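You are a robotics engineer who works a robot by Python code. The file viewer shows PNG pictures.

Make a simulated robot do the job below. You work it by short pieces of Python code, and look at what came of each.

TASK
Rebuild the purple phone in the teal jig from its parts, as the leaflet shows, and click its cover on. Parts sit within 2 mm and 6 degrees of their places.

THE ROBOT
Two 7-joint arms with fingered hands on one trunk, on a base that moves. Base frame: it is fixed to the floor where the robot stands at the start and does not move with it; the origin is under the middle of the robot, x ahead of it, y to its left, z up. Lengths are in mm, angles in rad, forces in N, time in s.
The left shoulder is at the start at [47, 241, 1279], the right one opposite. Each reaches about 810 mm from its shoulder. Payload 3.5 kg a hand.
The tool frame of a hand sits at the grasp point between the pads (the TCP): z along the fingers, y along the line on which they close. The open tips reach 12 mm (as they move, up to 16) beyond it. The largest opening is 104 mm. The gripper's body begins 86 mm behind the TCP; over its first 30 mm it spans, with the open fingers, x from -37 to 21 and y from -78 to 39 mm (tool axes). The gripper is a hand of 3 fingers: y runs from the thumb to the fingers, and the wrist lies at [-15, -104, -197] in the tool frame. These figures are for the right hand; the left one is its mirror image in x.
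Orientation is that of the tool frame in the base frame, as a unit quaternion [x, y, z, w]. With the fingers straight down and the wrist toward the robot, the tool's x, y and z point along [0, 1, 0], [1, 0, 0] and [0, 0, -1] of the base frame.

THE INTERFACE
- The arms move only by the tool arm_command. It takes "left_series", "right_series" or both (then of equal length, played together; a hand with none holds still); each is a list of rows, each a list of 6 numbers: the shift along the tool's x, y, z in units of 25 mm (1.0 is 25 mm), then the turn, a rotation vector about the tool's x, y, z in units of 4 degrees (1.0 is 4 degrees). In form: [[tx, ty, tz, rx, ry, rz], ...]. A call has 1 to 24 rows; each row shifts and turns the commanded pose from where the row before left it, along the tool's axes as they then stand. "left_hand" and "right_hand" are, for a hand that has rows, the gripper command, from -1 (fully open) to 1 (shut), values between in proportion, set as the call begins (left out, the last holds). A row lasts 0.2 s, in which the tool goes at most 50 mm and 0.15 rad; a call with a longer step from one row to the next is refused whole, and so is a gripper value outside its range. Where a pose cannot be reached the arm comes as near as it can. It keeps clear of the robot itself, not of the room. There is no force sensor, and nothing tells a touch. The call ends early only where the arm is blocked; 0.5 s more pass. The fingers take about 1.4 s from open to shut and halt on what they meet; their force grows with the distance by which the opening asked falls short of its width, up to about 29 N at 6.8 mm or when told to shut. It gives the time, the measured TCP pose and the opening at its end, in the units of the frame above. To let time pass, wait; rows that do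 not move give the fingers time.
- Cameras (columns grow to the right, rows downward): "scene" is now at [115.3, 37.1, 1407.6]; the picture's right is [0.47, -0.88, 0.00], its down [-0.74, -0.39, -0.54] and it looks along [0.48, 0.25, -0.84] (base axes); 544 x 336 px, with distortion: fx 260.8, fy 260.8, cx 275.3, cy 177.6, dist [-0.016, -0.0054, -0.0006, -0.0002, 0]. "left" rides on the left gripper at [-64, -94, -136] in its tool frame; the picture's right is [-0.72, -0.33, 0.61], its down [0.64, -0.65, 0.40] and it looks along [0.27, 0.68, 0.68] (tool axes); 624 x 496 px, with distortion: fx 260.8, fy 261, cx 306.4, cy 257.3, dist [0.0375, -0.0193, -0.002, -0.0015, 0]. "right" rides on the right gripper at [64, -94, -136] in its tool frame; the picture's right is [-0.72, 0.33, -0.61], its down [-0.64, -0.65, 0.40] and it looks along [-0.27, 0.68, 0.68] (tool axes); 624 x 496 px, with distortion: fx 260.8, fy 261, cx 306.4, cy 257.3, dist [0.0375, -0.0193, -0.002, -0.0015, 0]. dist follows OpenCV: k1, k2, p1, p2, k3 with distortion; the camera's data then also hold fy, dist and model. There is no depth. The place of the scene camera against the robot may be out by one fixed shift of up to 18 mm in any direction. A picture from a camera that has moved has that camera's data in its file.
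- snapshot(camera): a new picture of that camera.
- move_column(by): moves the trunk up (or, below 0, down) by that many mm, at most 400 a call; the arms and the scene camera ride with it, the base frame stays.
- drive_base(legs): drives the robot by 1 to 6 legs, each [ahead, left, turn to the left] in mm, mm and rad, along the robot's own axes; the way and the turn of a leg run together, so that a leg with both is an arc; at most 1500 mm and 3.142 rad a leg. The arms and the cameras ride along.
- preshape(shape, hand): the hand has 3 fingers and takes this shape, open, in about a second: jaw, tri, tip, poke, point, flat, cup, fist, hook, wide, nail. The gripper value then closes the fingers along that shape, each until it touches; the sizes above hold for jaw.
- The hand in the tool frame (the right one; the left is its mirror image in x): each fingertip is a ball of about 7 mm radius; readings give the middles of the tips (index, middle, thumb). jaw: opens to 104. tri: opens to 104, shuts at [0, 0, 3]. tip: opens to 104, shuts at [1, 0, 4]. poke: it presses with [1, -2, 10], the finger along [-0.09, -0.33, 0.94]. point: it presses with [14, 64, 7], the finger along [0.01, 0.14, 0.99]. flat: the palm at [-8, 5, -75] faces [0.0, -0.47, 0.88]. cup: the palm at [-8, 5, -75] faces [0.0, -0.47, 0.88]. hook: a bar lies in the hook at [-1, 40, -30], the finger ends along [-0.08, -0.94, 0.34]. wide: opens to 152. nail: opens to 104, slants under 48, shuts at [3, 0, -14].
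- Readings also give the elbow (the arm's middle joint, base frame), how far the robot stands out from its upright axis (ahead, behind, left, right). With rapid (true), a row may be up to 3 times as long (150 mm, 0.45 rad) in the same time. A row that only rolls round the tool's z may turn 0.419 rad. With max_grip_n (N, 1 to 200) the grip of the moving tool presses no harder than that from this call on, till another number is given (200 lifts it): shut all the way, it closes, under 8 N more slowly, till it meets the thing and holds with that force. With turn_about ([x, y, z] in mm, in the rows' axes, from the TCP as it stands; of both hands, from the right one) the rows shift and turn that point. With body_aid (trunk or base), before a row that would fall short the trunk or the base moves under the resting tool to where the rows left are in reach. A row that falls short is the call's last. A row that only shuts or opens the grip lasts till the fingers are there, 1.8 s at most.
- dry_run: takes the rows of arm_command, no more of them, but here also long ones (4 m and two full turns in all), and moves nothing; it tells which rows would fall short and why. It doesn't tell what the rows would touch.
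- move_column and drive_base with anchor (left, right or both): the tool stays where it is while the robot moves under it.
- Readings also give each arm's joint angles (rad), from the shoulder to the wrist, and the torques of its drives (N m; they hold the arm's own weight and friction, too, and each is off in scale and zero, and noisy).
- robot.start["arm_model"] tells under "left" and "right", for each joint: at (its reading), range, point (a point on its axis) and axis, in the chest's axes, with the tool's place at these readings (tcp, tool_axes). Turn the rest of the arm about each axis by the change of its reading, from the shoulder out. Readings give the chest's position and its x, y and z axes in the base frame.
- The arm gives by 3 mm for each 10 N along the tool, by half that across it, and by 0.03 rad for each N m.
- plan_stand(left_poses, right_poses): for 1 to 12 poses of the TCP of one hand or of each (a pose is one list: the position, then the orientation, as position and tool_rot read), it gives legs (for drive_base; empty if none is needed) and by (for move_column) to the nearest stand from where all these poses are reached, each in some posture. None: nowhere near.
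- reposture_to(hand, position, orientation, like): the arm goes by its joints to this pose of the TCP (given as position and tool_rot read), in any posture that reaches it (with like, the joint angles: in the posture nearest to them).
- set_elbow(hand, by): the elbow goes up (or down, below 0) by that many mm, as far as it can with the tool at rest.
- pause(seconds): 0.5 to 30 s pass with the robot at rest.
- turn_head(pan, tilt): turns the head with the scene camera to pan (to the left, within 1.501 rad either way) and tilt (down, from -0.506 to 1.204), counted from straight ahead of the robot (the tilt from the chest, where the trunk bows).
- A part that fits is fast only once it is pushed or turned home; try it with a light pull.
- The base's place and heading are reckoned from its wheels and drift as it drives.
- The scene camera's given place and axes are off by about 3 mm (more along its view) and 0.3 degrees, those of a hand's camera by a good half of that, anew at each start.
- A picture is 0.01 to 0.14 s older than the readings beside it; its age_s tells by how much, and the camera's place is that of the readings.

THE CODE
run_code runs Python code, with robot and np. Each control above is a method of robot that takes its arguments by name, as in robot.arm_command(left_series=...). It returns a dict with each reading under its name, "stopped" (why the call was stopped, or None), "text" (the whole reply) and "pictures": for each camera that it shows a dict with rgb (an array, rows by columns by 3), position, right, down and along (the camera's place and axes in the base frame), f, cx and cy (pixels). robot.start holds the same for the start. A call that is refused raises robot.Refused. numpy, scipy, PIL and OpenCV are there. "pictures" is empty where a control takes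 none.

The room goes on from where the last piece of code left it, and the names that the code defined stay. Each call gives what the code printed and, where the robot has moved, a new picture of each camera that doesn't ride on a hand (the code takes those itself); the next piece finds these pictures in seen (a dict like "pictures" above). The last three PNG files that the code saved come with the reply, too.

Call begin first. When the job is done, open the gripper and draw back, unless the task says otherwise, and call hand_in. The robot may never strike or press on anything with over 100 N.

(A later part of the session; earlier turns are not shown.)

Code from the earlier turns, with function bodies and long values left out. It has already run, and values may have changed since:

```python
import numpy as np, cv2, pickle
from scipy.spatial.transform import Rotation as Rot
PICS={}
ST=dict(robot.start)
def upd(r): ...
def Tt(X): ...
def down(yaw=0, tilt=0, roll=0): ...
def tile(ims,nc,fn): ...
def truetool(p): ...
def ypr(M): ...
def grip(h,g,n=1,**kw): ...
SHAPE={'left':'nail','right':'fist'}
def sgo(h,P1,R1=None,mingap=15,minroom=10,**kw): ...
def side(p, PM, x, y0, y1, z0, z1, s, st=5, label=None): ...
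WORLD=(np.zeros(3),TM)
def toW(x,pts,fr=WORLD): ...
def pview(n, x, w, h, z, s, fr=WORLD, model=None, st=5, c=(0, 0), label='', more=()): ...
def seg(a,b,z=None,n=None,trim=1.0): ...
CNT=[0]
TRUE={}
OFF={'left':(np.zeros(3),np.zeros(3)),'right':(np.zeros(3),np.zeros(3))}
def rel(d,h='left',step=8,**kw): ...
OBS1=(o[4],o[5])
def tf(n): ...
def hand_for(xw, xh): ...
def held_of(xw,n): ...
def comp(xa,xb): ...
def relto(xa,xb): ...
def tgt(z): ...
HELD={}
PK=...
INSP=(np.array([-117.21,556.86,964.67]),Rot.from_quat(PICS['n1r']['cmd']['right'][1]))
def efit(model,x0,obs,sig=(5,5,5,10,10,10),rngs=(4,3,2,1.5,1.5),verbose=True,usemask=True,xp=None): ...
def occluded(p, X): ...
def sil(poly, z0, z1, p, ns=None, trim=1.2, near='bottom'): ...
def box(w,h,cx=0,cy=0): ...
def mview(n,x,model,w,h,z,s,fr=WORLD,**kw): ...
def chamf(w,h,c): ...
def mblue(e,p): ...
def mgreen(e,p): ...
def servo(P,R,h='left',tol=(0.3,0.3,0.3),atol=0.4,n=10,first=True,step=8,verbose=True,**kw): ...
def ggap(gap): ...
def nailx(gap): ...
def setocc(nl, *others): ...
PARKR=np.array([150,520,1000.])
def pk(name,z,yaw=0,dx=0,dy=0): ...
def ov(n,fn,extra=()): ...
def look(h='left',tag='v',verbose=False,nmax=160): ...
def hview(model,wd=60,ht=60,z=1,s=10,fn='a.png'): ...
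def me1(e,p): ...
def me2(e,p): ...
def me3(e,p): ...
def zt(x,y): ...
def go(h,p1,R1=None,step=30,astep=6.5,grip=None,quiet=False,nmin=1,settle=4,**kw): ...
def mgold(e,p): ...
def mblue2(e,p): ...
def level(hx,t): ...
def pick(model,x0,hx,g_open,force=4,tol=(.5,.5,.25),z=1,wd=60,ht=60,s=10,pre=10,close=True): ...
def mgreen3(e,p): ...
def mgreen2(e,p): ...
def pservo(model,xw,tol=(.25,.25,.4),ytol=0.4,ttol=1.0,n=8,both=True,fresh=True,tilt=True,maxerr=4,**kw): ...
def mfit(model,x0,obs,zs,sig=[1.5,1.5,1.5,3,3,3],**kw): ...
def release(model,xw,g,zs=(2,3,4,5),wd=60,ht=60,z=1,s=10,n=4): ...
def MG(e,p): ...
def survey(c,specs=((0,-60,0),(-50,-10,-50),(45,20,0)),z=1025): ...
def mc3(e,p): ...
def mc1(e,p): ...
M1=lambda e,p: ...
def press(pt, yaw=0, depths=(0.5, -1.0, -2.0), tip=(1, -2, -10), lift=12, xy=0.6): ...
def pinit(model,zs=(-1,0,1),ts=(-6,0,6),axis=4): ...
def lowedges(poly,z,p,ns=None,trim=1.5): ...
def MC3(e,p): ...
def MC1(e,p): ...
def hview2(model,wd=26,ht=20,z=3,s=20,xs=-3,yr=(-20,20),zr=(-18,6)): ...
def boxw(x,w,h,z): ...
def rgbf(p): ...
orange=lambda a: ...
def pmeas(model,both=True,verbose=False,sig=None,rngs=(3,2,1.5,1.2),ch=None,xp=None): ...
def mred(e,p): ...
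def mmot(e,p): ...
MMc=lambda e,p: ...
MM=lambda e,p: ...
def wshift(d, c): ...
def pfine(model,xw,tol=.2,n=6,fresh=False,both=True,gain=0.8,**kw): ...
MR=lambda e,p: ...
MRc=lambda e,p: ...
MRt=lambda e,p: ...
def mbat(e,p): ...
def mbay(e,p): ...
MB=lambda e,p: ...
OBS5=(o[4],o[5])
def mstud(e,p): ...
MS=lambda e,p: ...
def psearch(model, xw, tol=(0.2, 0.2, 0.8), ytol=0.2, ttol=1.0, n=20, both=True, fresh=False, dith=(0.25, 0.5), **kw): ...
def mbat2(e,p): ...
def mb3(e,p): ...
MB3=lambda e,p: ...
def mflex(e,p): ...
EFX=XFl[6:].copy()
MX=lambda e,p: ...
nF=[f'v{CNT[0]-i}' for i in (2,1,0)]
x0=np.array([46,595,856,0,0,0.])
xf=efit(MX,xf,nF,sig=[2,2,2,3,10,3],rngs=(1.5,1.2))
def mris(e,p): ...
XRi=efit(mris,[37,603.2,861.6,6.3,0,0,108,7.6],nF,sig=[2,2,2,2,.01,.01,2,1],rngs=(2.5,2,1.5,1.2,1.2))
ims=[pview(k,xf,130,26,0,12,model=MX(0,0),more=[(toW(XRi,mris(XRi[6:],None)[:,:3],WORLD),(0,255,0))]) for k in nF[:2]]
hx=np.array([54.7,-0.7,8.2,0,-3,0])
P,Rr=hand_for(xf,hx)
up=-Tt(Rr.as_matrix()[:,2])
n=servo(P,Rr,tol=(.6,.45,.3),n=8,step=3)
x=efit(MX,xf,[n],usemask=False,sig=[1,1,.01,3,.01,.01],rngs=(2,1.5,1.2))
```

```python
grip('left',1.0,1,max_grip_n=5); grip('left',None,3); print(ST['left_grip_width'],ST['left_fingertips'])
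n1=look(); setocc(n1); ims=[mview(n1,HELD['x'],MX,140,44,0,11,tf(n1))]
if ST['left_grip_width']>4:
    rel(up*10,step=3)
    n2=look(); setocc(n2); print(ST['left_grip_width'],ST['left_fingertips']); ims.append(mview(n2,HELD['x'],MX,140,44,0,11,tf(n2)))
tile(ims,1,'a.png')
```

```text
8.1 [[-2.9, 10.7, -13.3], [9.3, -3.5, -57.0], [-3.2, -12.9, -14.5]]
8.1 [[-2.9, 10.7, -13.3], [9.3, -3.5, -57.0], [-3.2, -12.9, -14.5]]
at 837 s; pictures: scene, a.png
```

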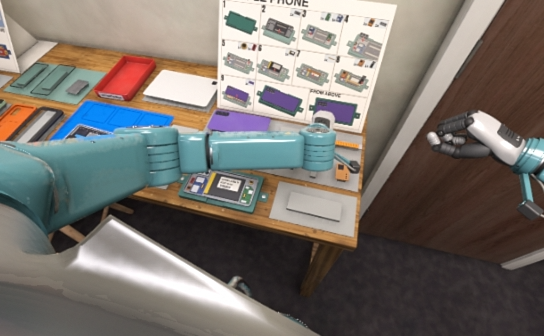

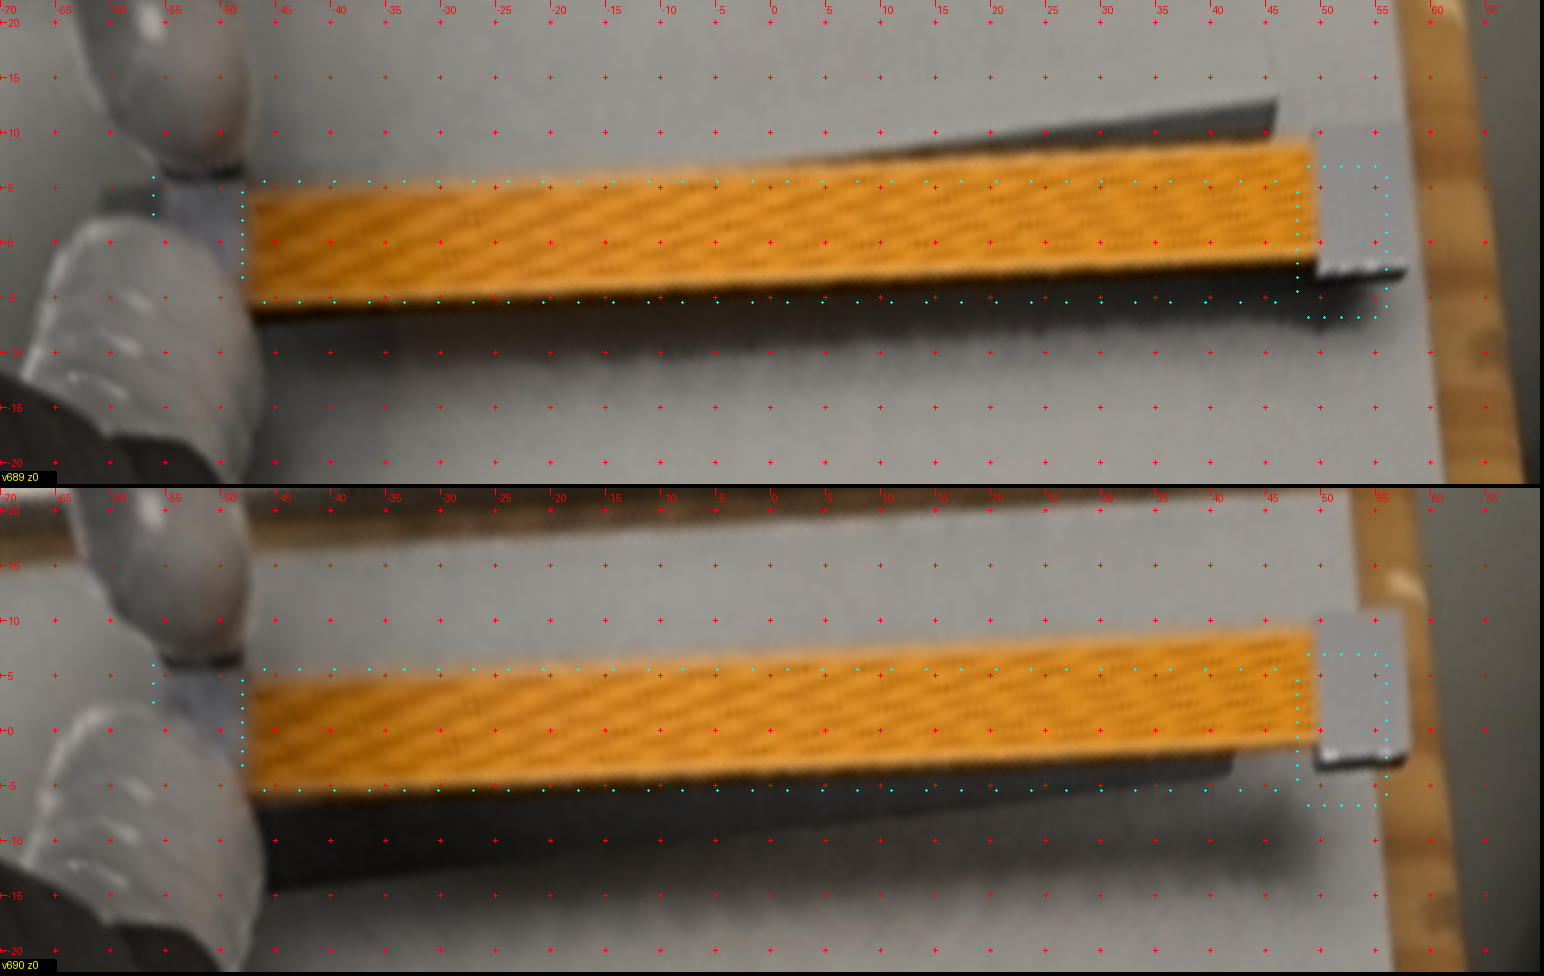

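```python
PK['flex']=(8.95,-12.2) if len(PK['bat'])==2 else PK['bat']
print(PK)
x=HELD['x'].copy(); x+=[0.7,0.5,1,1,0,-1.5]
x=efit(MX,x,[(n2,tf(n2))],usemask=False,sig=[2,2,1.5,3,3,3],rngs=(4,3,2,1.5,1.2)); HELD['x']=x; print(comp(x,[-52,0,0,0,0,0]))
rel((0,-8,25),step=6)
xw=np.array([30,560,905,0,0,0.]); P,Rr=hand_for(xw,HELD['x']); sgo('left',P,Rr,step=12,astep=3,minroom=0)
P,Rr=hand_for(pk('flex',40),HELD['x']); sgo('left',P,Rr,step=20,minroom=0)
P,Rr=hand_for(pk('flex',20),HELD['x']); go('left',P-OFF['left'][0],Rr,step=6)
sgo('right',(20,520,980),OBS1[1]); sgo('right',OBS5[0]+[30,0,40],OBS5[1]); sgo('right',OBS5[0],OBS5[1])
w=pmeas(MX,True,verbose=True,sig=[2,2,2,3,5,3],rngs=(4,3,2,1.5,1.2)); print(relto(pk('flex',0),w),comp(HELD['x'],[-52,0,0,0,0,0]),ST['left_grip_width'])
nl,nr=HELD['n']; tile([mview(n,HELD['x'],MX,140,44,0,11,tf(nl)) for n in(nl,nr)],1,'a.png')
```

```text
{'cam3': (-57.7, 24.45), 'blue': (-51.15, -10.4), 'red': (-72.6, -2.95), 'cam1': (-72.6, -23.85), 'green': (66.19999999999999, -7.3999999999999995), 'motor': (66.1, 25.5), 'bat': (9.0, 0), 'flex': (8.95, -12.2)}
fit [55.69 -0.36 10.55  1.85 -6.85 -1.64] in 79/98 med 0.11 sd [0.43 0.27 0.33 0.96 0.99 1.18]
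[ 3.74 -2.12  9.06  1.85 -6.85 -1.64]
left at [-26.9 561.3 895.9] err [-1.  -2.  -0.5] rot err [-0.03  0.38 -0.12] w 0.0
left at [-256.3  388.1  891.8] err [-0.8 -1.6  2.5] rot err [-0.03  0.38 -0.2 ] w 0.0
left at [-254.4  387.5  872.6] err [-0.3 -3.7  2.1] rot err [-0.03  0.38 -0.2 ] w 0.0
right at [ 18.8 522.3 981.2] err [-1.2  2.3  1.2] rot err [-0.31 -0.42 -0.04] w 0.0
right at [-54.2 465.7 947.4] err [-0.4  0.7 -0.6] rot err [-0.15 -0.27  0.01] w 0.0
right at [-85.2 466.5 907.8] err [-1.4  1.5 -0.2] rot err [-0.15 -0.27  0.01] w 0.0
fit [56.5  -0.34 10.45  1.78 -4.79 -1.97] in 51/104 med 0.51 sd [0.21 0.22 0.26 0.31 1.67 0.25]
[ 1.87 -1.56 22.86 -0.28  2.08  0.12] [ 4.56 -2.03  8.66  1.78 -4.79 -1.97] 0.0
at 853 s; pictures: scene, a.png
```

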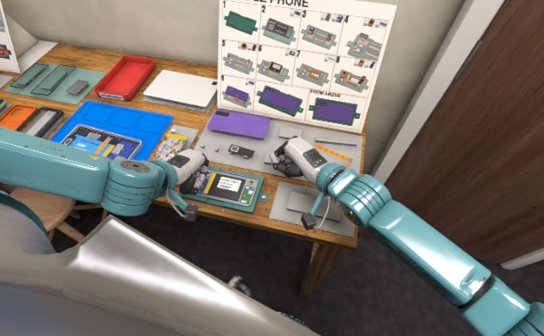

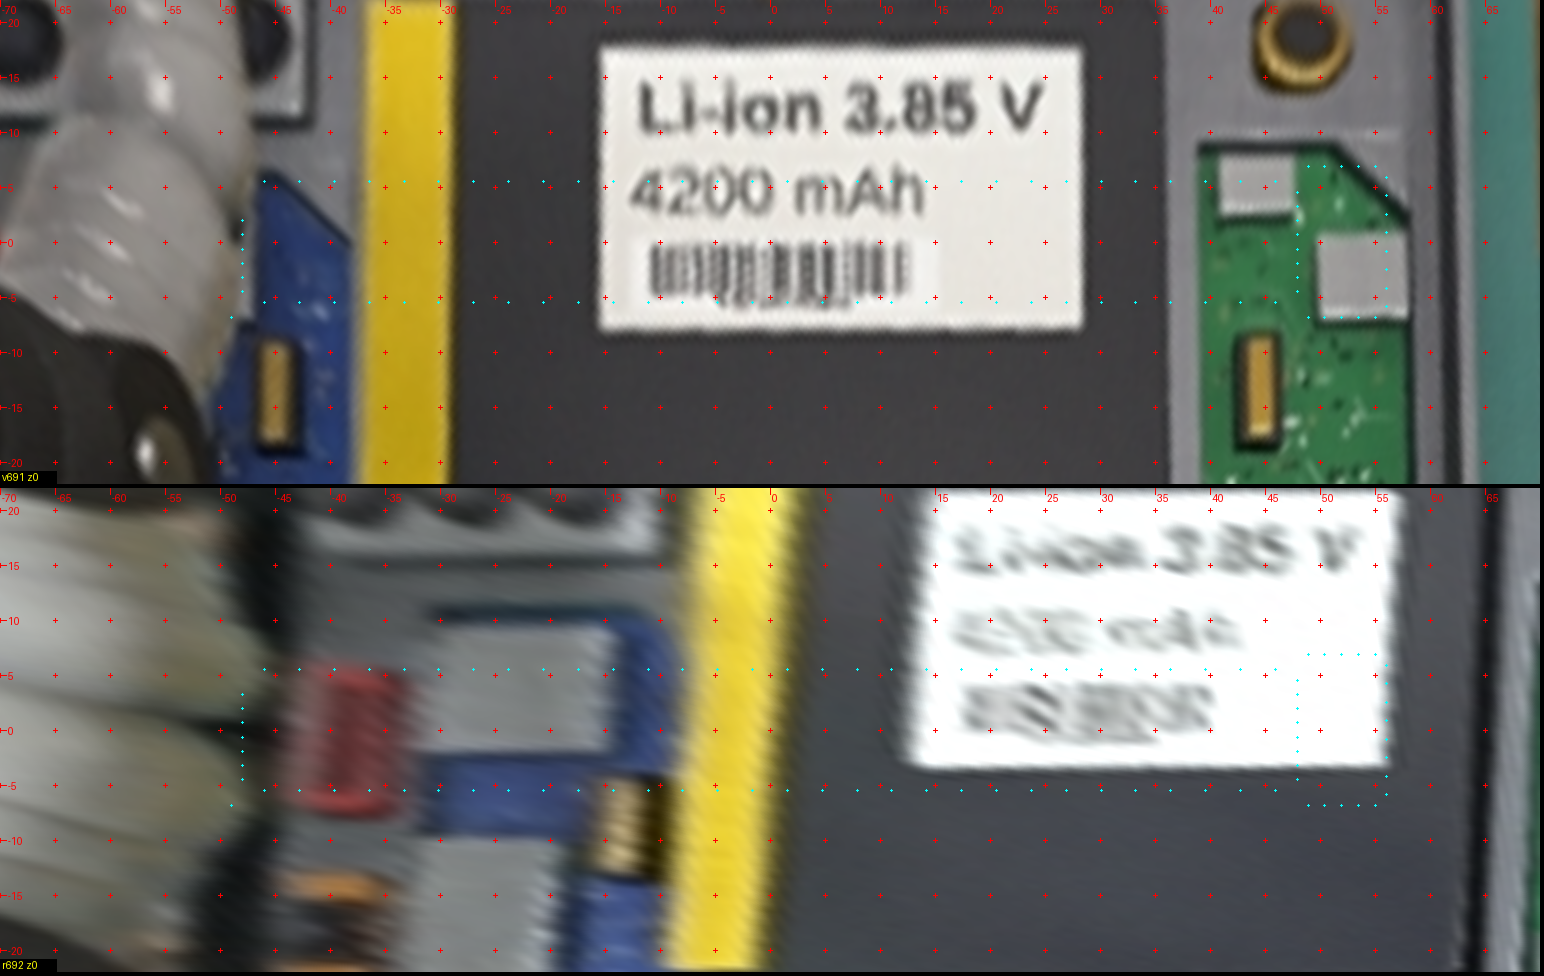

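```python
sgo('right',OBS5[0]+[30,0,40],OBS5[1]); sgo('right',(20,520,980),OBS1[1]); sgo('right',PARKR+[50,0,0],INSP[1])
rel((0,0,45),step=12)
sgo('left',(-20,540,935),down(0))
upd(robot.preshape(shape='fist',hand='left')); SHAPE['left']='fist'
nF=survey((46,560),specs=((-25,-45,0),(35,-50,0),(-10,-110,0)),z=1022); print(nF,[PICS[k]['nreg'] for k in nF])
x0=np.array([35,560,854.5,0,0,0.])
tile([pview(k,x0,160,110,0,5,st=10) for k in nF],2,'a.png')
```

```text
right at [-56.1 466.2 948.6] err [-2.3  1.3  0.6] rot err [-0.15 -0.27  0.01] w 0.0
right at [ 19.7 520.4 979.7] err [-0.3  0.4 -0.3] rot err [-0.49 -0.25 -0.44] w 0.0
right at [ 202.1  518.7 1000.9] err [ 2.1 -1.3  0.9] rot err [-0.04 -0.2  -0.21] w 0.0
left at [-21.  537.5 935.3] err [-1.  -2.5  0.3] rot err [ 0.1   0.8  -0.05] w 0.0
['v693', 'v694', 'v695'] [72, 69, 77]
at 868 s; pictures: scene, a.png
```

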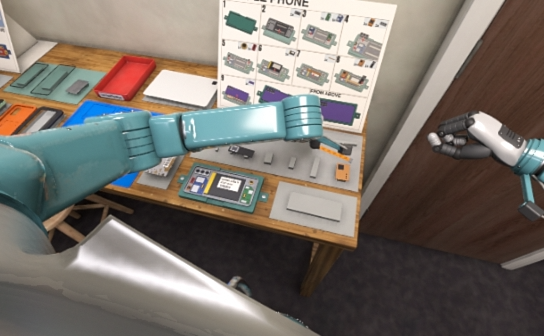

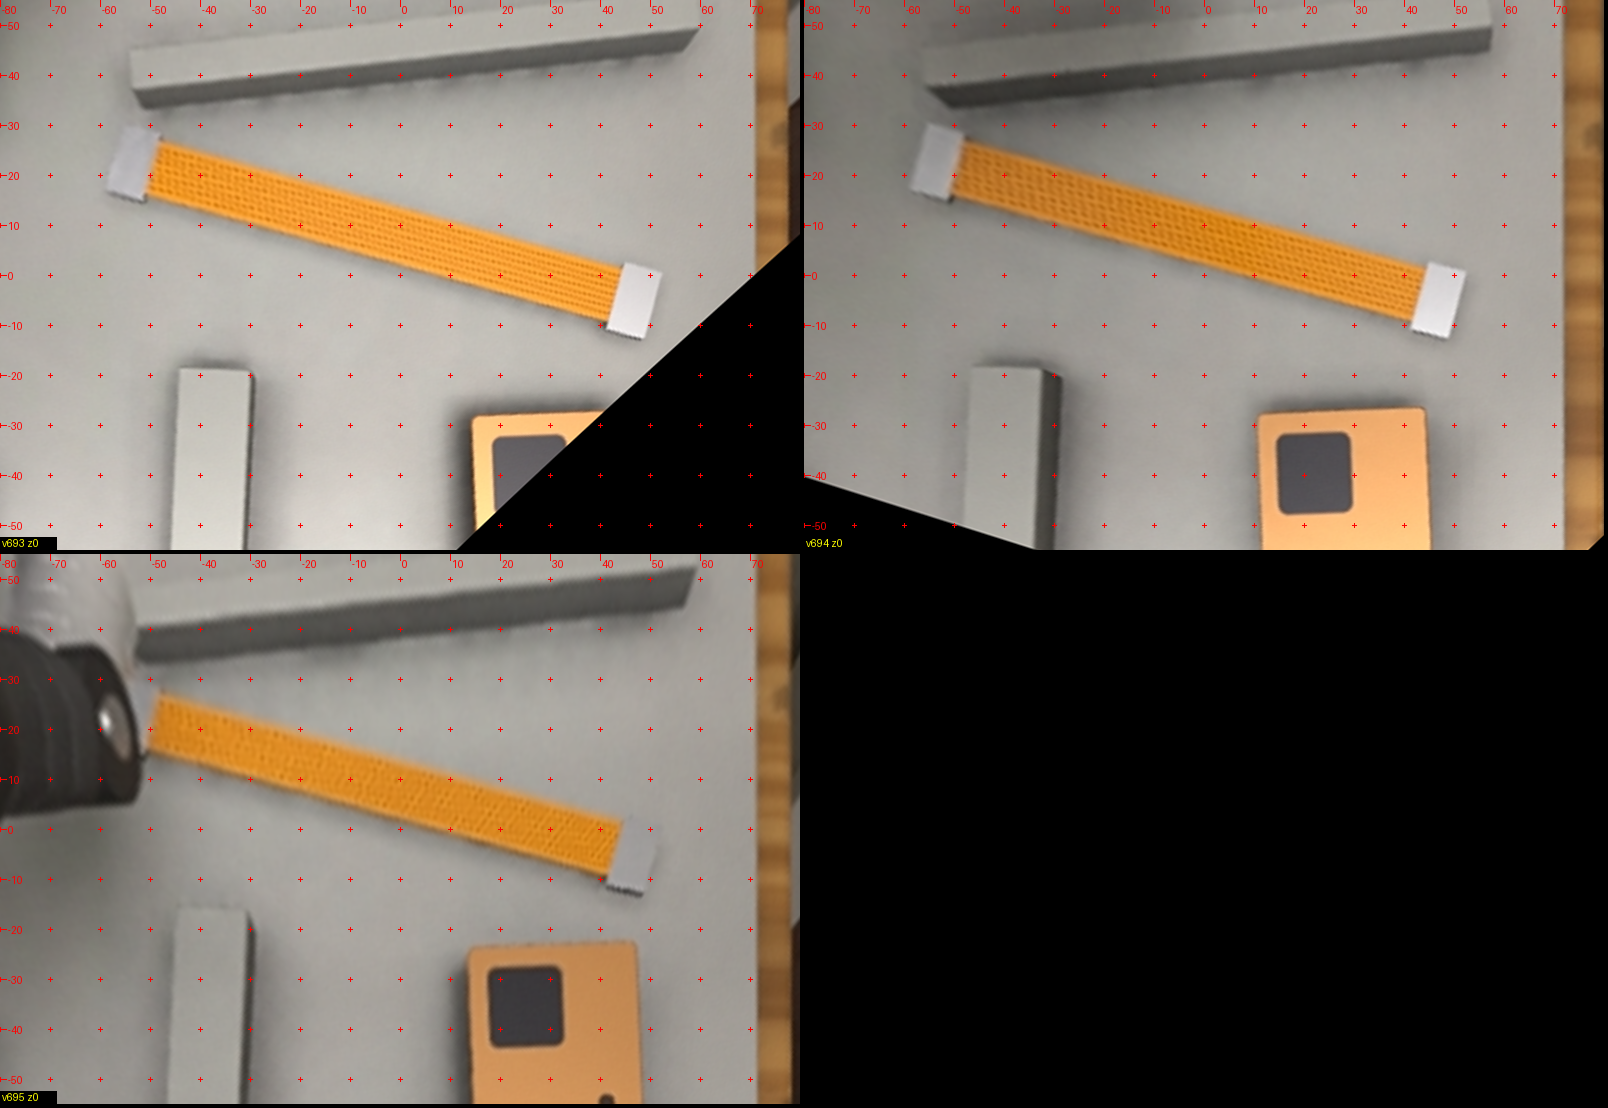

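```python
xf=efit(MX,[31.7,568.6,854.5,-15,0,0],nF,sig=[2,2,2,3,5,3],rngs=(3,2,1.5,1.2))
def mflex3(e,p):
    m=mflex(EFX,p); m[60:,2]+=e[0]; return m
x=efit(mflex3,np.r_[xf,0],nF,sig=[2,2,2,3,5,3,2],rngs=(1.5,1.2))
c=[k for k,p in PICS.items() if p.get('cam')=='right' and 'st' in p and p['st'].get('left_shape')=='nail' and p['st']['left_position'][2]>960]
print([(k,PICS[k]['st']['left_grip_width']) for k in c])
```

```text
fit [ 31.82 568.88 854.27 -15.42  -0.85   0.11] in 290/306 med 0.11 sd [0.09 0.07 0.17 0.11 0.91 0.27]
fit [ 31.82 568.88 854.26 -15.43  -0.94   0.1    0.01] in 290/306 med 0.11 sd [0.09 0.08 0.22 0.11 0.9  0.27]
[('n0r', 0.1), ('n1r', 0.1), ('n1r_0', 0.1), ('n1r_1', 10.5), ('n1r_2', 21.6), ('n1r_3', 31.0), ('n1r_4', 43.6), ('n1r_5', 59.9), ('n1r_6', 79.5), ('n1r_7', 86.1), ('lo1', 86.1), ('lo2', 86.1), ('v90', 36.3), ('v92', 20.4), ('v94', 8.4), ('r328', 6.9), ('r330', 7.3)]
at 868 s; pictures: none, as the robot has not moved
```

```python
ims=[]
for k in ('n1r_1','r328'):
    p=PICS[k]
    if k=='r328': PM=truetool(PICS['v327'])
    else:
        st=p['st']; PM=(np.array(st['left_position'],float),Rot.from_quat(st['left_tool_rot']).as_matrix())
    print(k,p['st']['left_fingertips'],(p['position']-PM[0])@PM[1])
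    ims.append(side(p,PM,-3,-60,60,-45,5,12))
tile(ims,1,'a.png')
```

```text
n1r_1 [[-3.6, 13.3, -13.0], [9.1, -4.0, -48.3], [-2.0, -13.6, -15.1]] [-130.14   -1.36  -10.44]
r328 [[-2.8, 9.1, -15.1], [8.8, -3.7, -54.7], [-3.2, -14.2, -13.9]] [-129.73  -16.27  -35.99]
at 868 s; pictures: a.png
```

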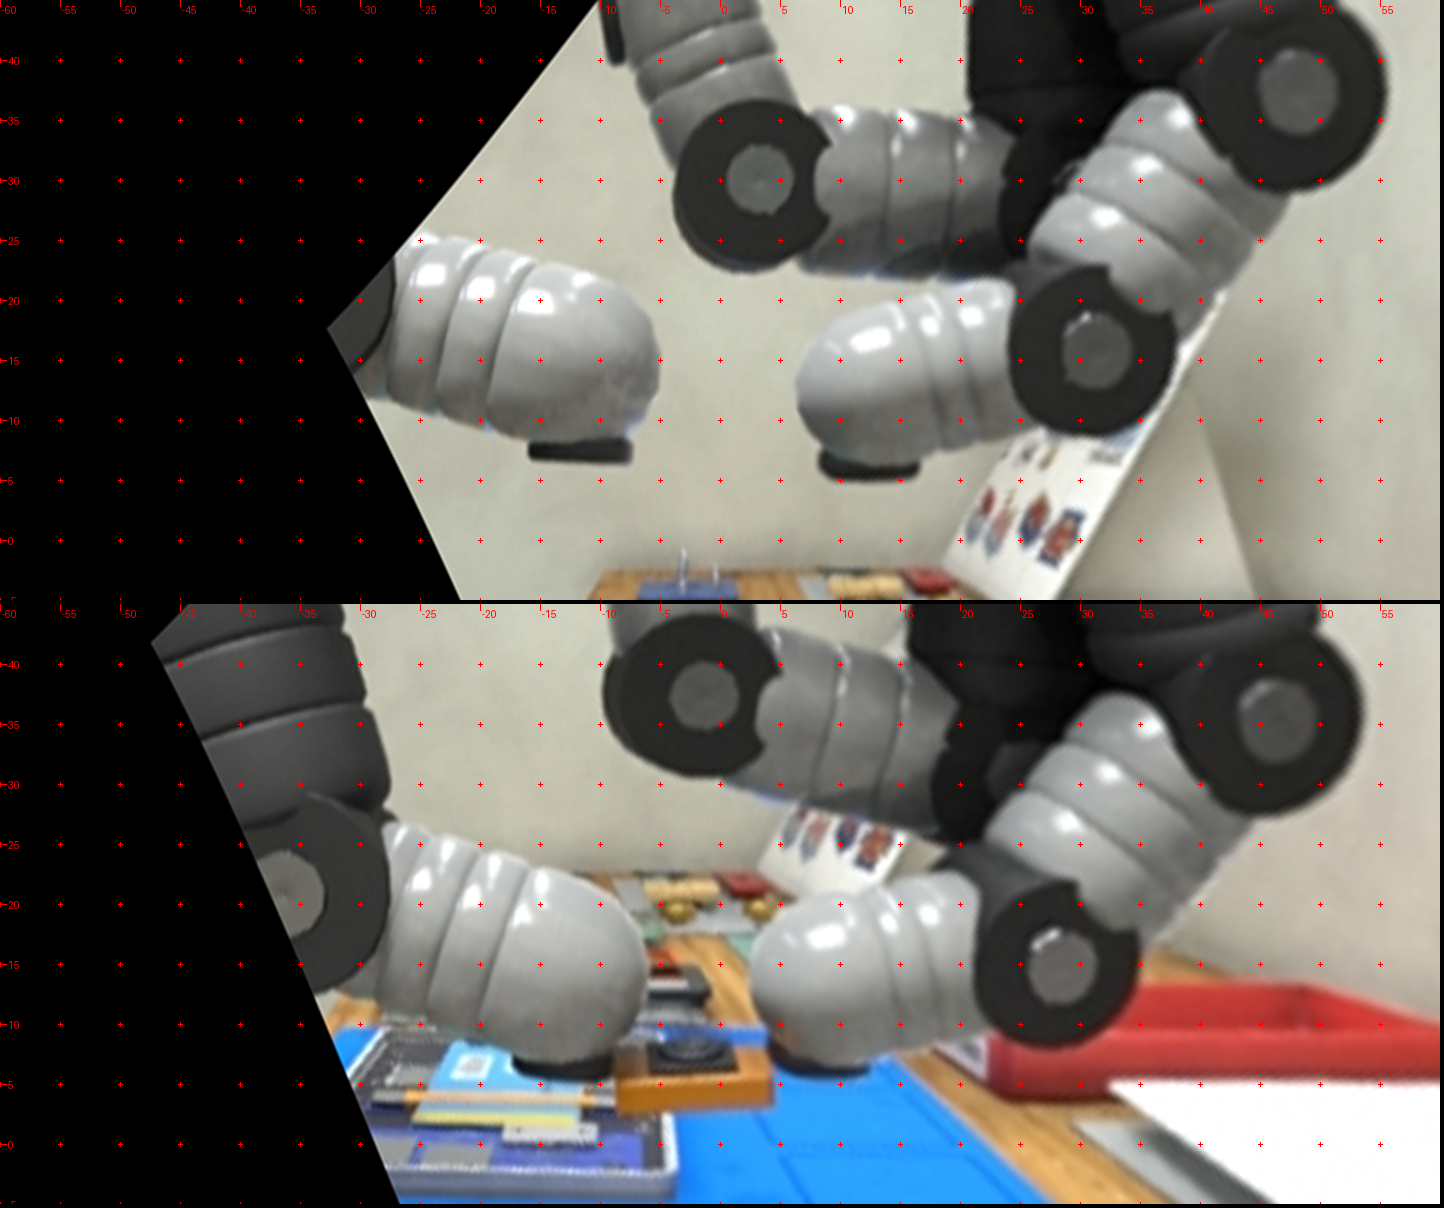

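```python
sgo('left',(30,575,930),down(-15))
upd(robot.preshape(shape='poke',hand='left')); SHAPE['left']='poke'; print(ST['left_fingertips'])
Rr=down(-15); d=np.array([np.sin(np.radians(15)),np.cos(np.radians(15)),0])
ft=np.array(ST['left_fingertips'][0]); off=Tt(Rr.as_matrix()@ft); print(off)
c0=np.array([xf[0],xf[1],852.5+8.6])+d*(5.5+10)
servo(c0-off+[0,0,12],Rr,tol=(.8,.8,.8),n=2,step=10)
n=servo(c0-off,Rr,tol=(.8,.8,.45),n=4,step=3)
ims=[pview(n,xf,140,60,0,9,model=MX(0,0))]
rel(-d*15.5,step=2)
n=look(); print(Tt(TRUE['left'][0])+off-c0); ims.append(pview(n,xf,140,60,0,9,model=MX(0,0)))
tile(ims,1,'a.png')
```

```text
left at [ 28.1 572.3 931.3] err [-1.9 -2.7  1.3] rot err [-0.15  0.71  0.  ] w 96.0
[[-2.3, 0.8, 2.8], [9.6, -3.5, -45.4], [-13.6, 1.1, -35.3]]
[ 2.43  0.18 -2.8 ]
v697 it 1 err [-0.2   0.31  0.09] [0.05 0.39 0.18] n 72
v699 it 1 err [0.44 0.23 0.03] [ 0.23 -0.13  0.2 ] n 65
[ -4.37 -14.53  -1.02]
at 881 s; pictures: scene, a.png
```

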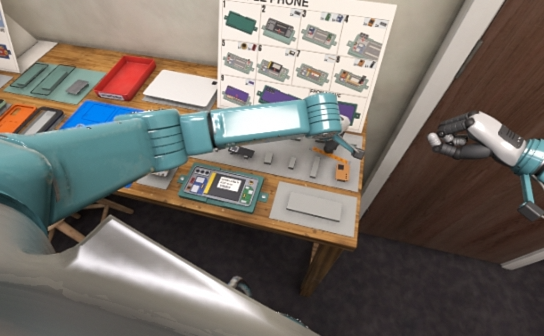

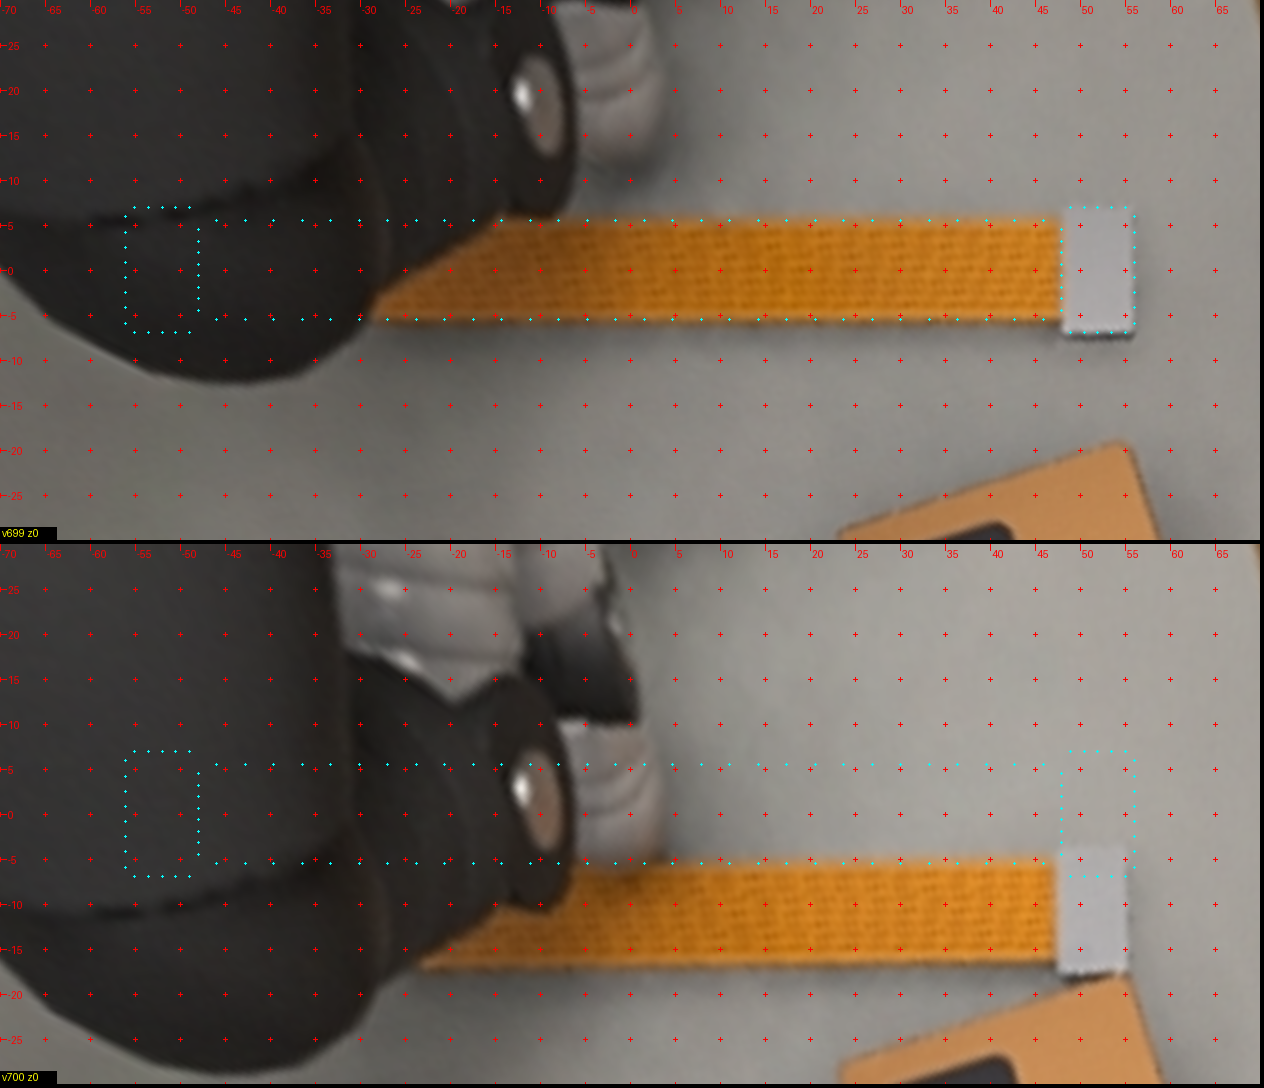

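```python
rel(d*3+[0,0,10],step=4); rel((0,0,50),step=15)
upd(robot.preshape(shape='nail',hand='left')); SHAPE['left']='nail'
grip('left',ggap(19),6); print(ST['left_grip_width'],ST['left_fingertips'])
xf2=comp(xf,[-0.7,-10.9,0,0.3,0,0]); xf2[2]=854.35; xf2[4:]=0
hx=np.array([2.9-1.5,-0.3,7.6,0,-3,0]); P,Rr=hand_for(xf2,hx)
n=servo(P+[0,0,22],Rr,tol=(.8,.8,.9),n=2,step=10)
setocc(n); xf2=efit(MX,xf2,[n],usemask=False,sig=[2,2,.01,3,.01,.01],rngs=(3,2,1.5,1.2))
P,Rr=hand_for(xf2,hx)
n=servo(P+[0,0,7],Rr,tol=(.8,.6,.6),n=3,step=5); print(OFF['left'][0])
n=servo(P+[0,0,1.5],Rr,tol=(.8,.6,.4),n=3,step=3); print(OFF['left'][0],ST['left_fingertips'])
n=servo(P,Rr,tol=(.8,.6,.3),n=3,step=3); print(OFF['left'][0],ST['left_fingertips'])
setocc(n); x=efit(MX,xf2,[n],usemask=False,sig=[1,1,.01,3,.01,.01],rngs=(2,1.5,1.2)); HELD['x']=held_of(x,n); print(HELD['x'],ST['left_grip_width'])
tile([mview(n,x,MX,140,60,0,11)],1,'a.png')
```

```text
14.9 [[-3.4, 14.9, -14.2], [9.1, -3.8, -46.6], [-3.6, -14.6, -14.5]]
v702 it 1 err [ 0.08 -0.14  0.33] [ 0.19 -0.27 -0.13] n 83
fit [ 28.06 558.11 854.35 -14.87  -0.     0.  ] in 45/54 med 0.15 sd [0.19 0.22 0.01 0.43 0.01 0.01]
v704 it 1 err [-0.54  0.21 -0.52] [0.12 0.25 0.13] n 74
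[-1.69 -1.75 -1.2 ]
v708 it 3 err [0.35 0.26 0.05] [ 0.21 -0.24 -0.38] n 67
[-0.95 -1.84 -0.32] [[-3.4, 14.9, -14.2], [9.1, -3.8, -46.6], [-3.6, -14.6, -14.5]]
v709 it 0 err [-0.17  0.17 -0.28] [0.1  0.23 0.12] n 68
[-1.12 -1.67 -0.6 ] [[-3.4, 14.9, -14.2], [9.1, -3.8, -46.6], [-3.6, -14.6, -14.5]]
fit [ 28.24 558.12 854.35 -14.95  -0.     0.  ] in 44/57 med 0.13 sd [0.17 0.18 0.01 0.39 0.01 0.01]
[ 1.75 -0.35  7.89 -0.2  -3.03 -0.26] 14.9
at 900 s; pictures: scene, a.png
```

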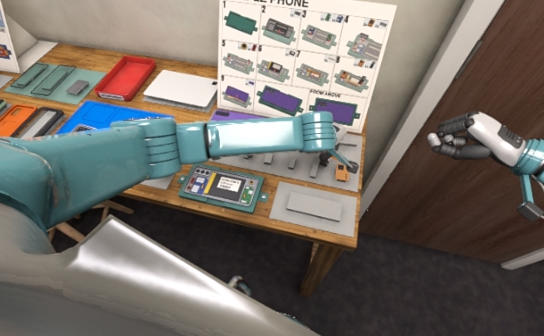

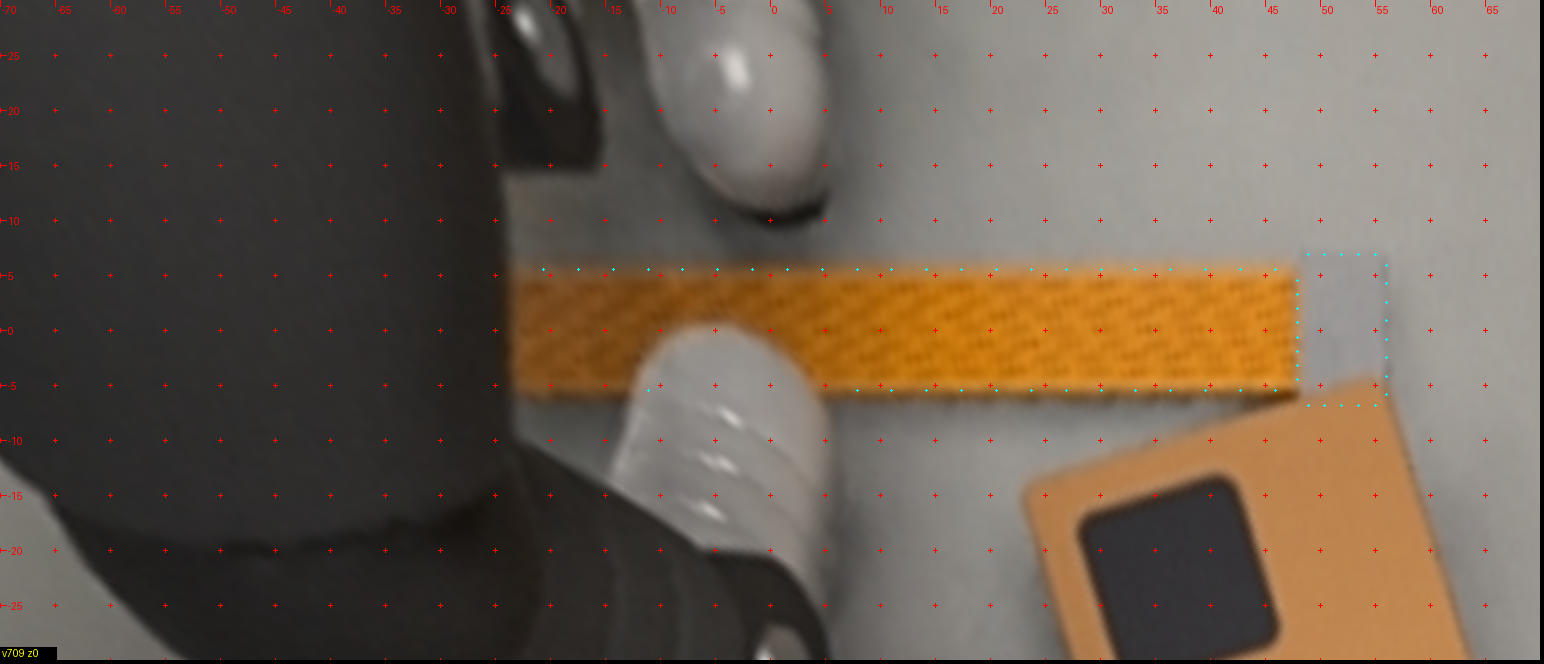

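```python
grip('left',1.0,1,max_grip_n=4); grip('left',None,2); print(ST['left_grip_width'],ST['left_fingertips'])
KW=dict(sig=[1,2,.5,3,3,2],rngs=(3,2,1.5,1.2))
w=pmeas(MX,False,verbose=True,**KW); ims=[mview(HELD['n'][0],HELD['x'],MX,140,36,0,11,tf(HELD['n'][0]))]
if ST['left_grip_width']>2:
    rel((0,0,5),step=2.5)
    for i in range(3):
        w=pmeas(MX,False,verbose=True,**KW); print(ST['clock'],ST['left_grip_width'],ST['left_fingertips'])
        if i<2: grip('left',None,8)
    ims.append(mview(HELD['n'][0],HELD['x'],MX,140,36,0,11,tf(HELD['n'][0])))
tile(ims,1,'a.png')
```

```text
4.0 [[-3.9, 7.9, -12.9], [9.2, -4.5, -54.0], [-3.9, -11.2, -15.4]]
fit [ 1.71 -2.7   7.78  2.03 -2.42 -0.82] in 36/46 med 0.16 sd [0.21 0.47 0.49 1.3  1.69 1.63]
fit [ 1.72 -3.16  7.72  3.36 -3.74 -1.04] in 41/49 med 0.15 sd [0.21 0.44 0.49 1.27 1.66 1.62]
902.9 4.0 [[-3.9, 7.9, -12.9], [9.2, -4.5, -54.0], [-3.9, -11.2, -15.4]]
fit [ 1.74 -3.21  7.7   3.47 -4.27 -0.97] in 40/51 med 0.14 sd [0.2  0.44 0.49 1.26 1.58 1.6 ]
904.6 4.0 [[-3.9, 7.9, -12.9], [9.2, -4.5, -54.0], [-3.9, -11.2, -15.4]]
fit [ 1.7  -3.22  7.69  3.53 -4.44 -0.92] in 42/51 med 0.16 sd [0.2  0.44 0.49 1.27 1.56 1.61]
906.3 4.0 [[-3.9, 7.9, -12.9], [9.2, -4.5, -54.0], [-3.9, -11.2, -15.4]]
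at 906 s; pictures: scene, a.png
```

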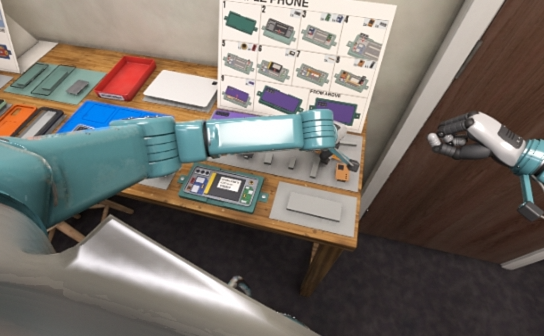

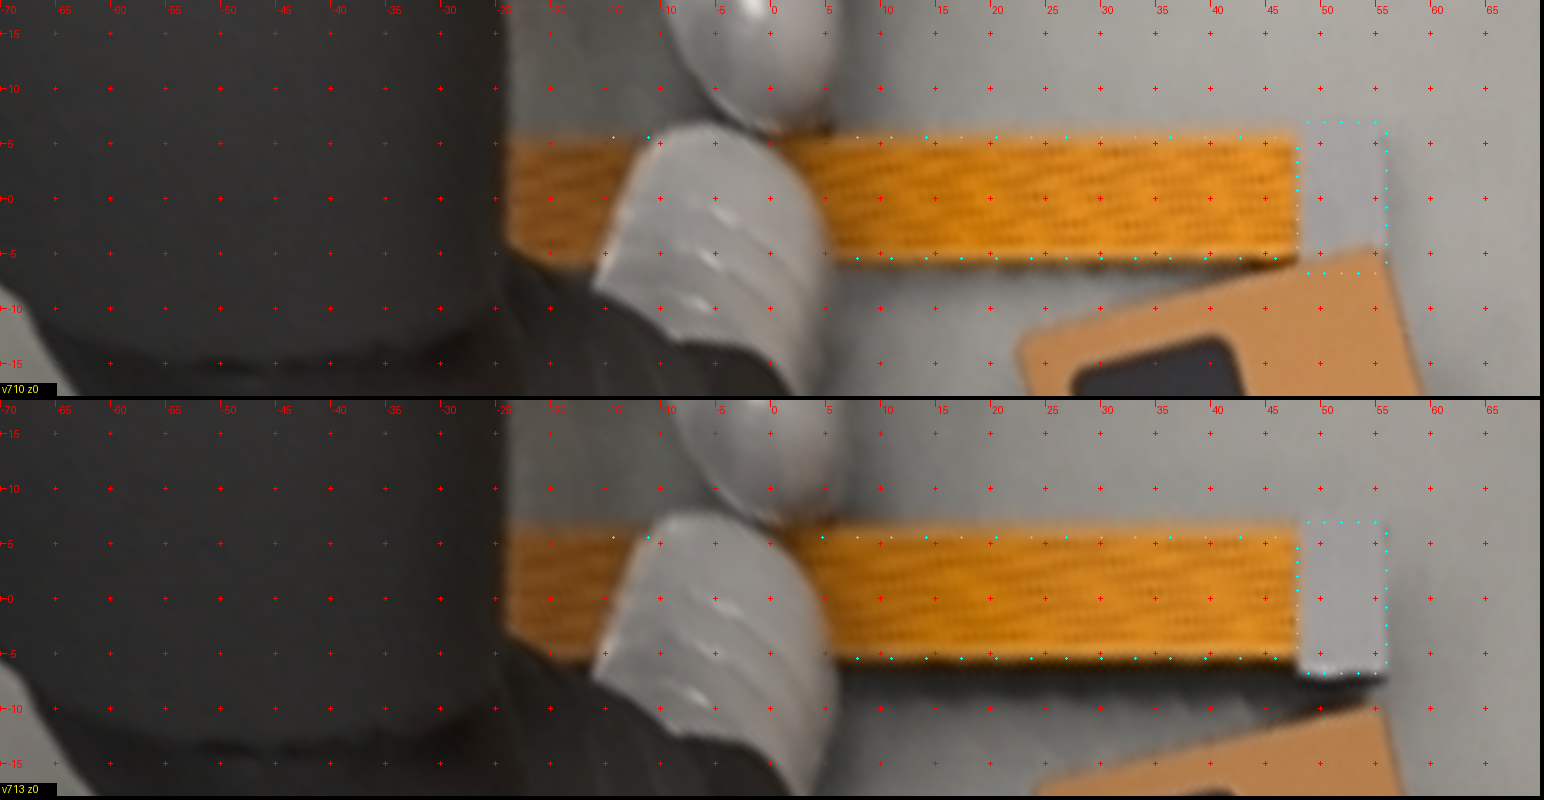

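```python
HELD['x'][4]=-4
rel((0,3,22),step=5); print(ST['left_grip_width'])
for xw in (np.array([-60,470,882,-5,0,0.]),pk('flex',24)):
    if ST['left_grip_width']<2: break
    P,Rr=hand_for(xw,HELD['x']); go('left',P-OFF['left'][0],Rr,step=18,astep=3,settle=1)
if ST['left_grip_width']>2:
    P,Rr=hand_for(pk('flex',15),HELD['x']); go('left',P-OFF['left'][0],Rr,step=5)
    sgo('right',(20,520,980),OBS1[1],settle=0); sgo('right',OBS5[0]+[30,0,40],OBS5[1],settle=0); sgo('right',OBS5[0],OBS5[1])
    w=pmeas(MX,True,verbose=True,sig=[2,2,2,3,5,3],rngs=(3,2,1.5,1.2)); print(relto(pk('flex',0),w),ST['left_grip_width'])
    nl,nr=HELD['n']; tile([mview(n,HELD['x'],MX,140,44,0,11,tf(nl)) for n in(nl,nr)],1,'a.png')
```

```text
4.0
left at [-61.5 473.  875.4] err [-1.4 -2.7  0.7] rot err [-0.03  0.62  0.13] w 4.0
left at [-201.5  390.   877.7] err [-1.5 -2.1  3.1] rot err [0.02 0.19 0.14] w 3.9
left at [-201.4  390.   868.2] err [-1.4 -2.1  2.6] rot err [-0.11  0.37  0.08] w 3.9
right at [ 21.4 521.6 980. ] err [1.4 1.6 0. ] rot err [-0.33 -0.38 -0.15] w 0.0
right at [-54.4 466.9 947.8] err [-0.6  1.9 -0.2] rot err [-0.26 -0.1  -0.16] w 0.0
right at [-83.7 467.1 910.1] err [0.2 2.1 2.1] rot err [-0.09 -0.17  0.01] w 0.0
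fit [ 1.58 -3.28  8.38  5.85 -1.12 -1.01] in 113/139 med 0.21 sd [0.13 0.15 0.17 0.22 1.17 0.17]
[-0.24 -1.34 18.46  2.45  2.8   0.14] 3.9
at 919 s; pictures: scene, a.png
```

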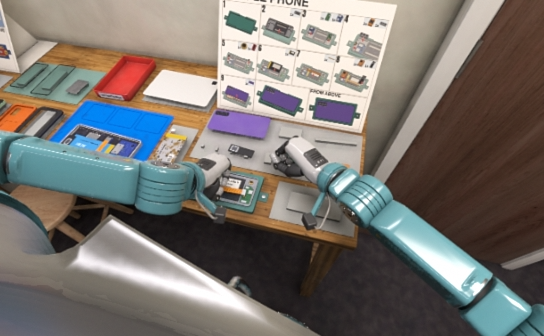

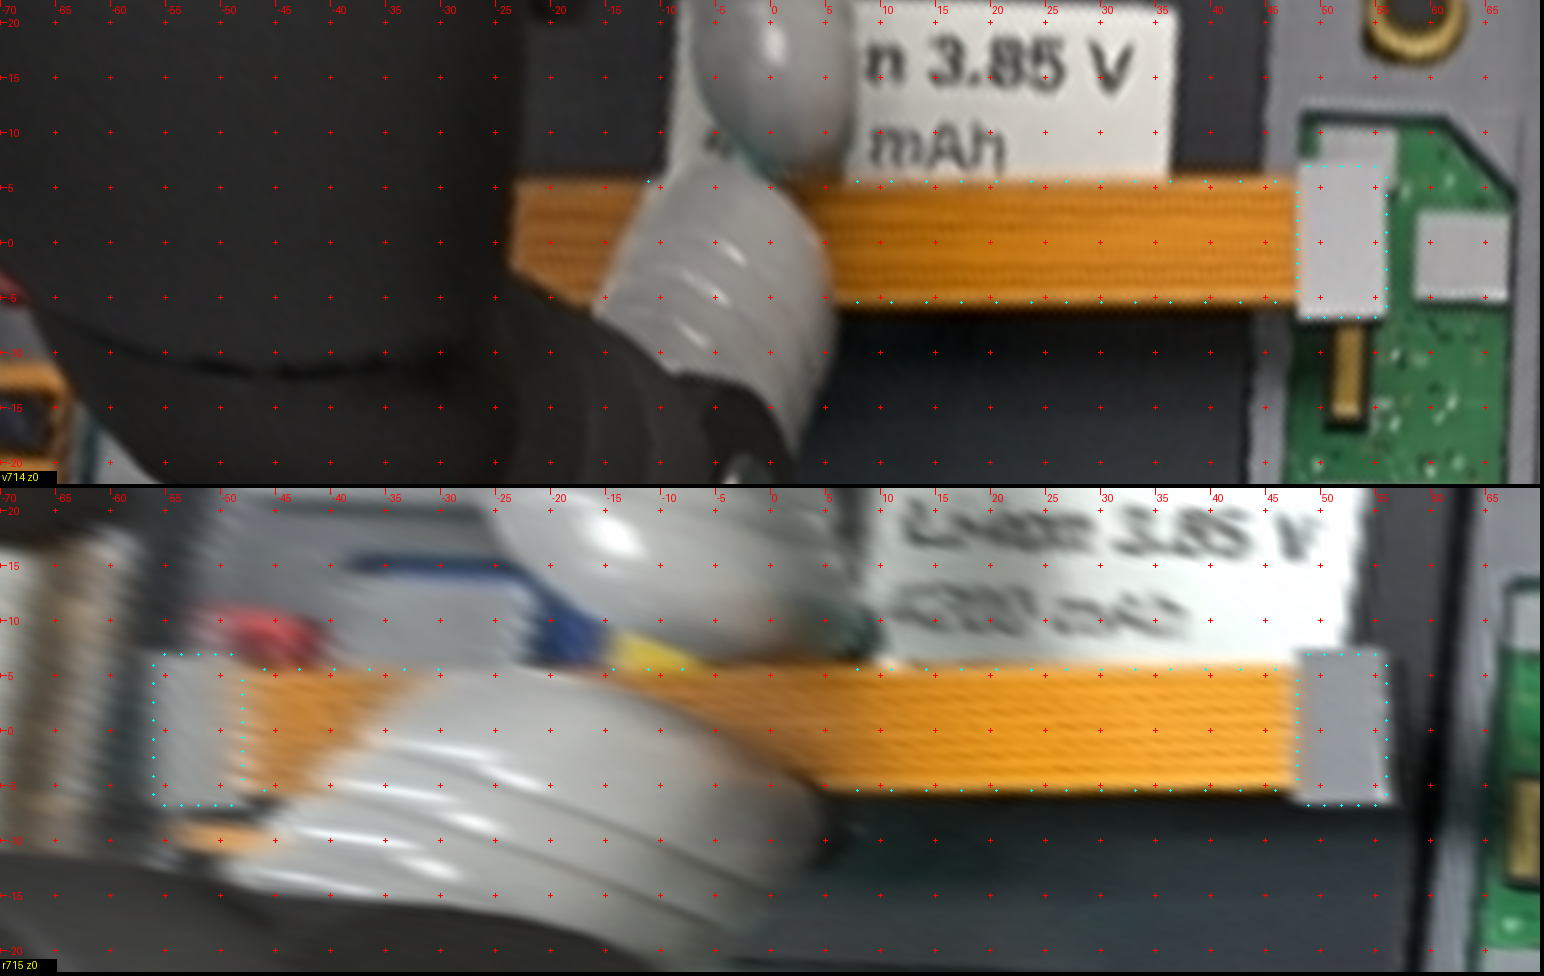

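```python
KW=dict(sig=[1.5,1.5,1.5,2,3,2],rngs=(2,1.5,1.2))
xw=pk('flex',11.5); xw[4]=1.5
w=pservo(MX,xw,tol=(.7,.7,1.0),ytol=0.6,ttol=1.5,n=3,maxerr=9,fresh=False,**KW)
xw=pk('flex',9.2); xw[4]=1.5
w=pservo(MX,xw,tol=(.4,.35,0.7),ytol=0.35,ttol=1.5,n=7,maxerr=5,fresh=False,**KW); print(HELD['ok'],ST['left_grip_width'],ST['left_fingertips'])
if HELD['ok']:
    grip('left',ggap(18),4); print(ST['left_grip_width'])
    nl=look(); nr=look('right',tag='r'); setocc(nl,nr)
    XFx=mfit(MX,pk('flex',0),[nl,nr],(6,7,8),usemask=False); print(relto(pk('flex',0),XFx))
    tile([mview(n,XFx,MX,140,44,0,11) for n in(nl,nr)],1,'a.png')
else:
    nl,nr=HELD['n']; tile([mview(n,HELD['x'],MX,140,44,0,11,tf(nl)) for n in(nl,nr)],1,'a.png')
```

```text
v714 err [-0.24 -1.34  6.96] rot [1.3  0.17 2.45] held [ 1.58 -3.28  8.38  5.85 -1.12 -1.01] q 113/139 offz 2.7
v716 err [ 0.38 -0.85 -0.32] rot [ 3.4  -0.02  0.9 ] held [ 1.58 -3.24  8.24  6.17  0.91 -1.17] q 133/142 offz 1.8
v718 err [-0.43  0.28 -0.28] rot [0.89 0.36 0.47] held [ 1.56 -3.28  8.29  6.24  1.12 -1.14] q 129/139 offz 1.6
v718 err [-0.43  0.28  2.02] rot [0.89 0.36 0.47] held [ 1.56 -3.28  8.29  6.24  1.12 -1.14] q 129/139 offz 1.6
v720 err [-0.4   0.33 -0.03] rot [0.71 0.35 0.02] held [ 1.55 -3.17  8.11  6.3   0.93 -1.16] q 129/140 offz 1.6
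v722 err [-0.17  0.51  0.36] rot [0.92 0.25 0.01] held [ 1.56 -3.15  8.06  6.27  1.11 -1.26] q 125/140 offz 2.0
v724 err [ 1.03 -0.44  0.45] rot [0.86 0.33 0.07] held [ 1.59 -3.31  8.2   6.34  1.07 -1.17] q 129/141 offz 2.2
v726 err [ 0.16 -0.33  0.58] rot [ 1.02 -0.16  0.04] held [ 1.57 -3.24  8.2   6.3   1.08 -1.18] q 129/138 offz 2.5
True 3.9 [[-4.1, 7.1, -13.9], [9.3, -4.0, -54.4], [-3.9, -11.2, -15.4]]
13.4
in 110/138
[-0.79  0.21  5.98 -0.69 -1.17 -0.38]
at 925 s; pictures: scene, a.png
```

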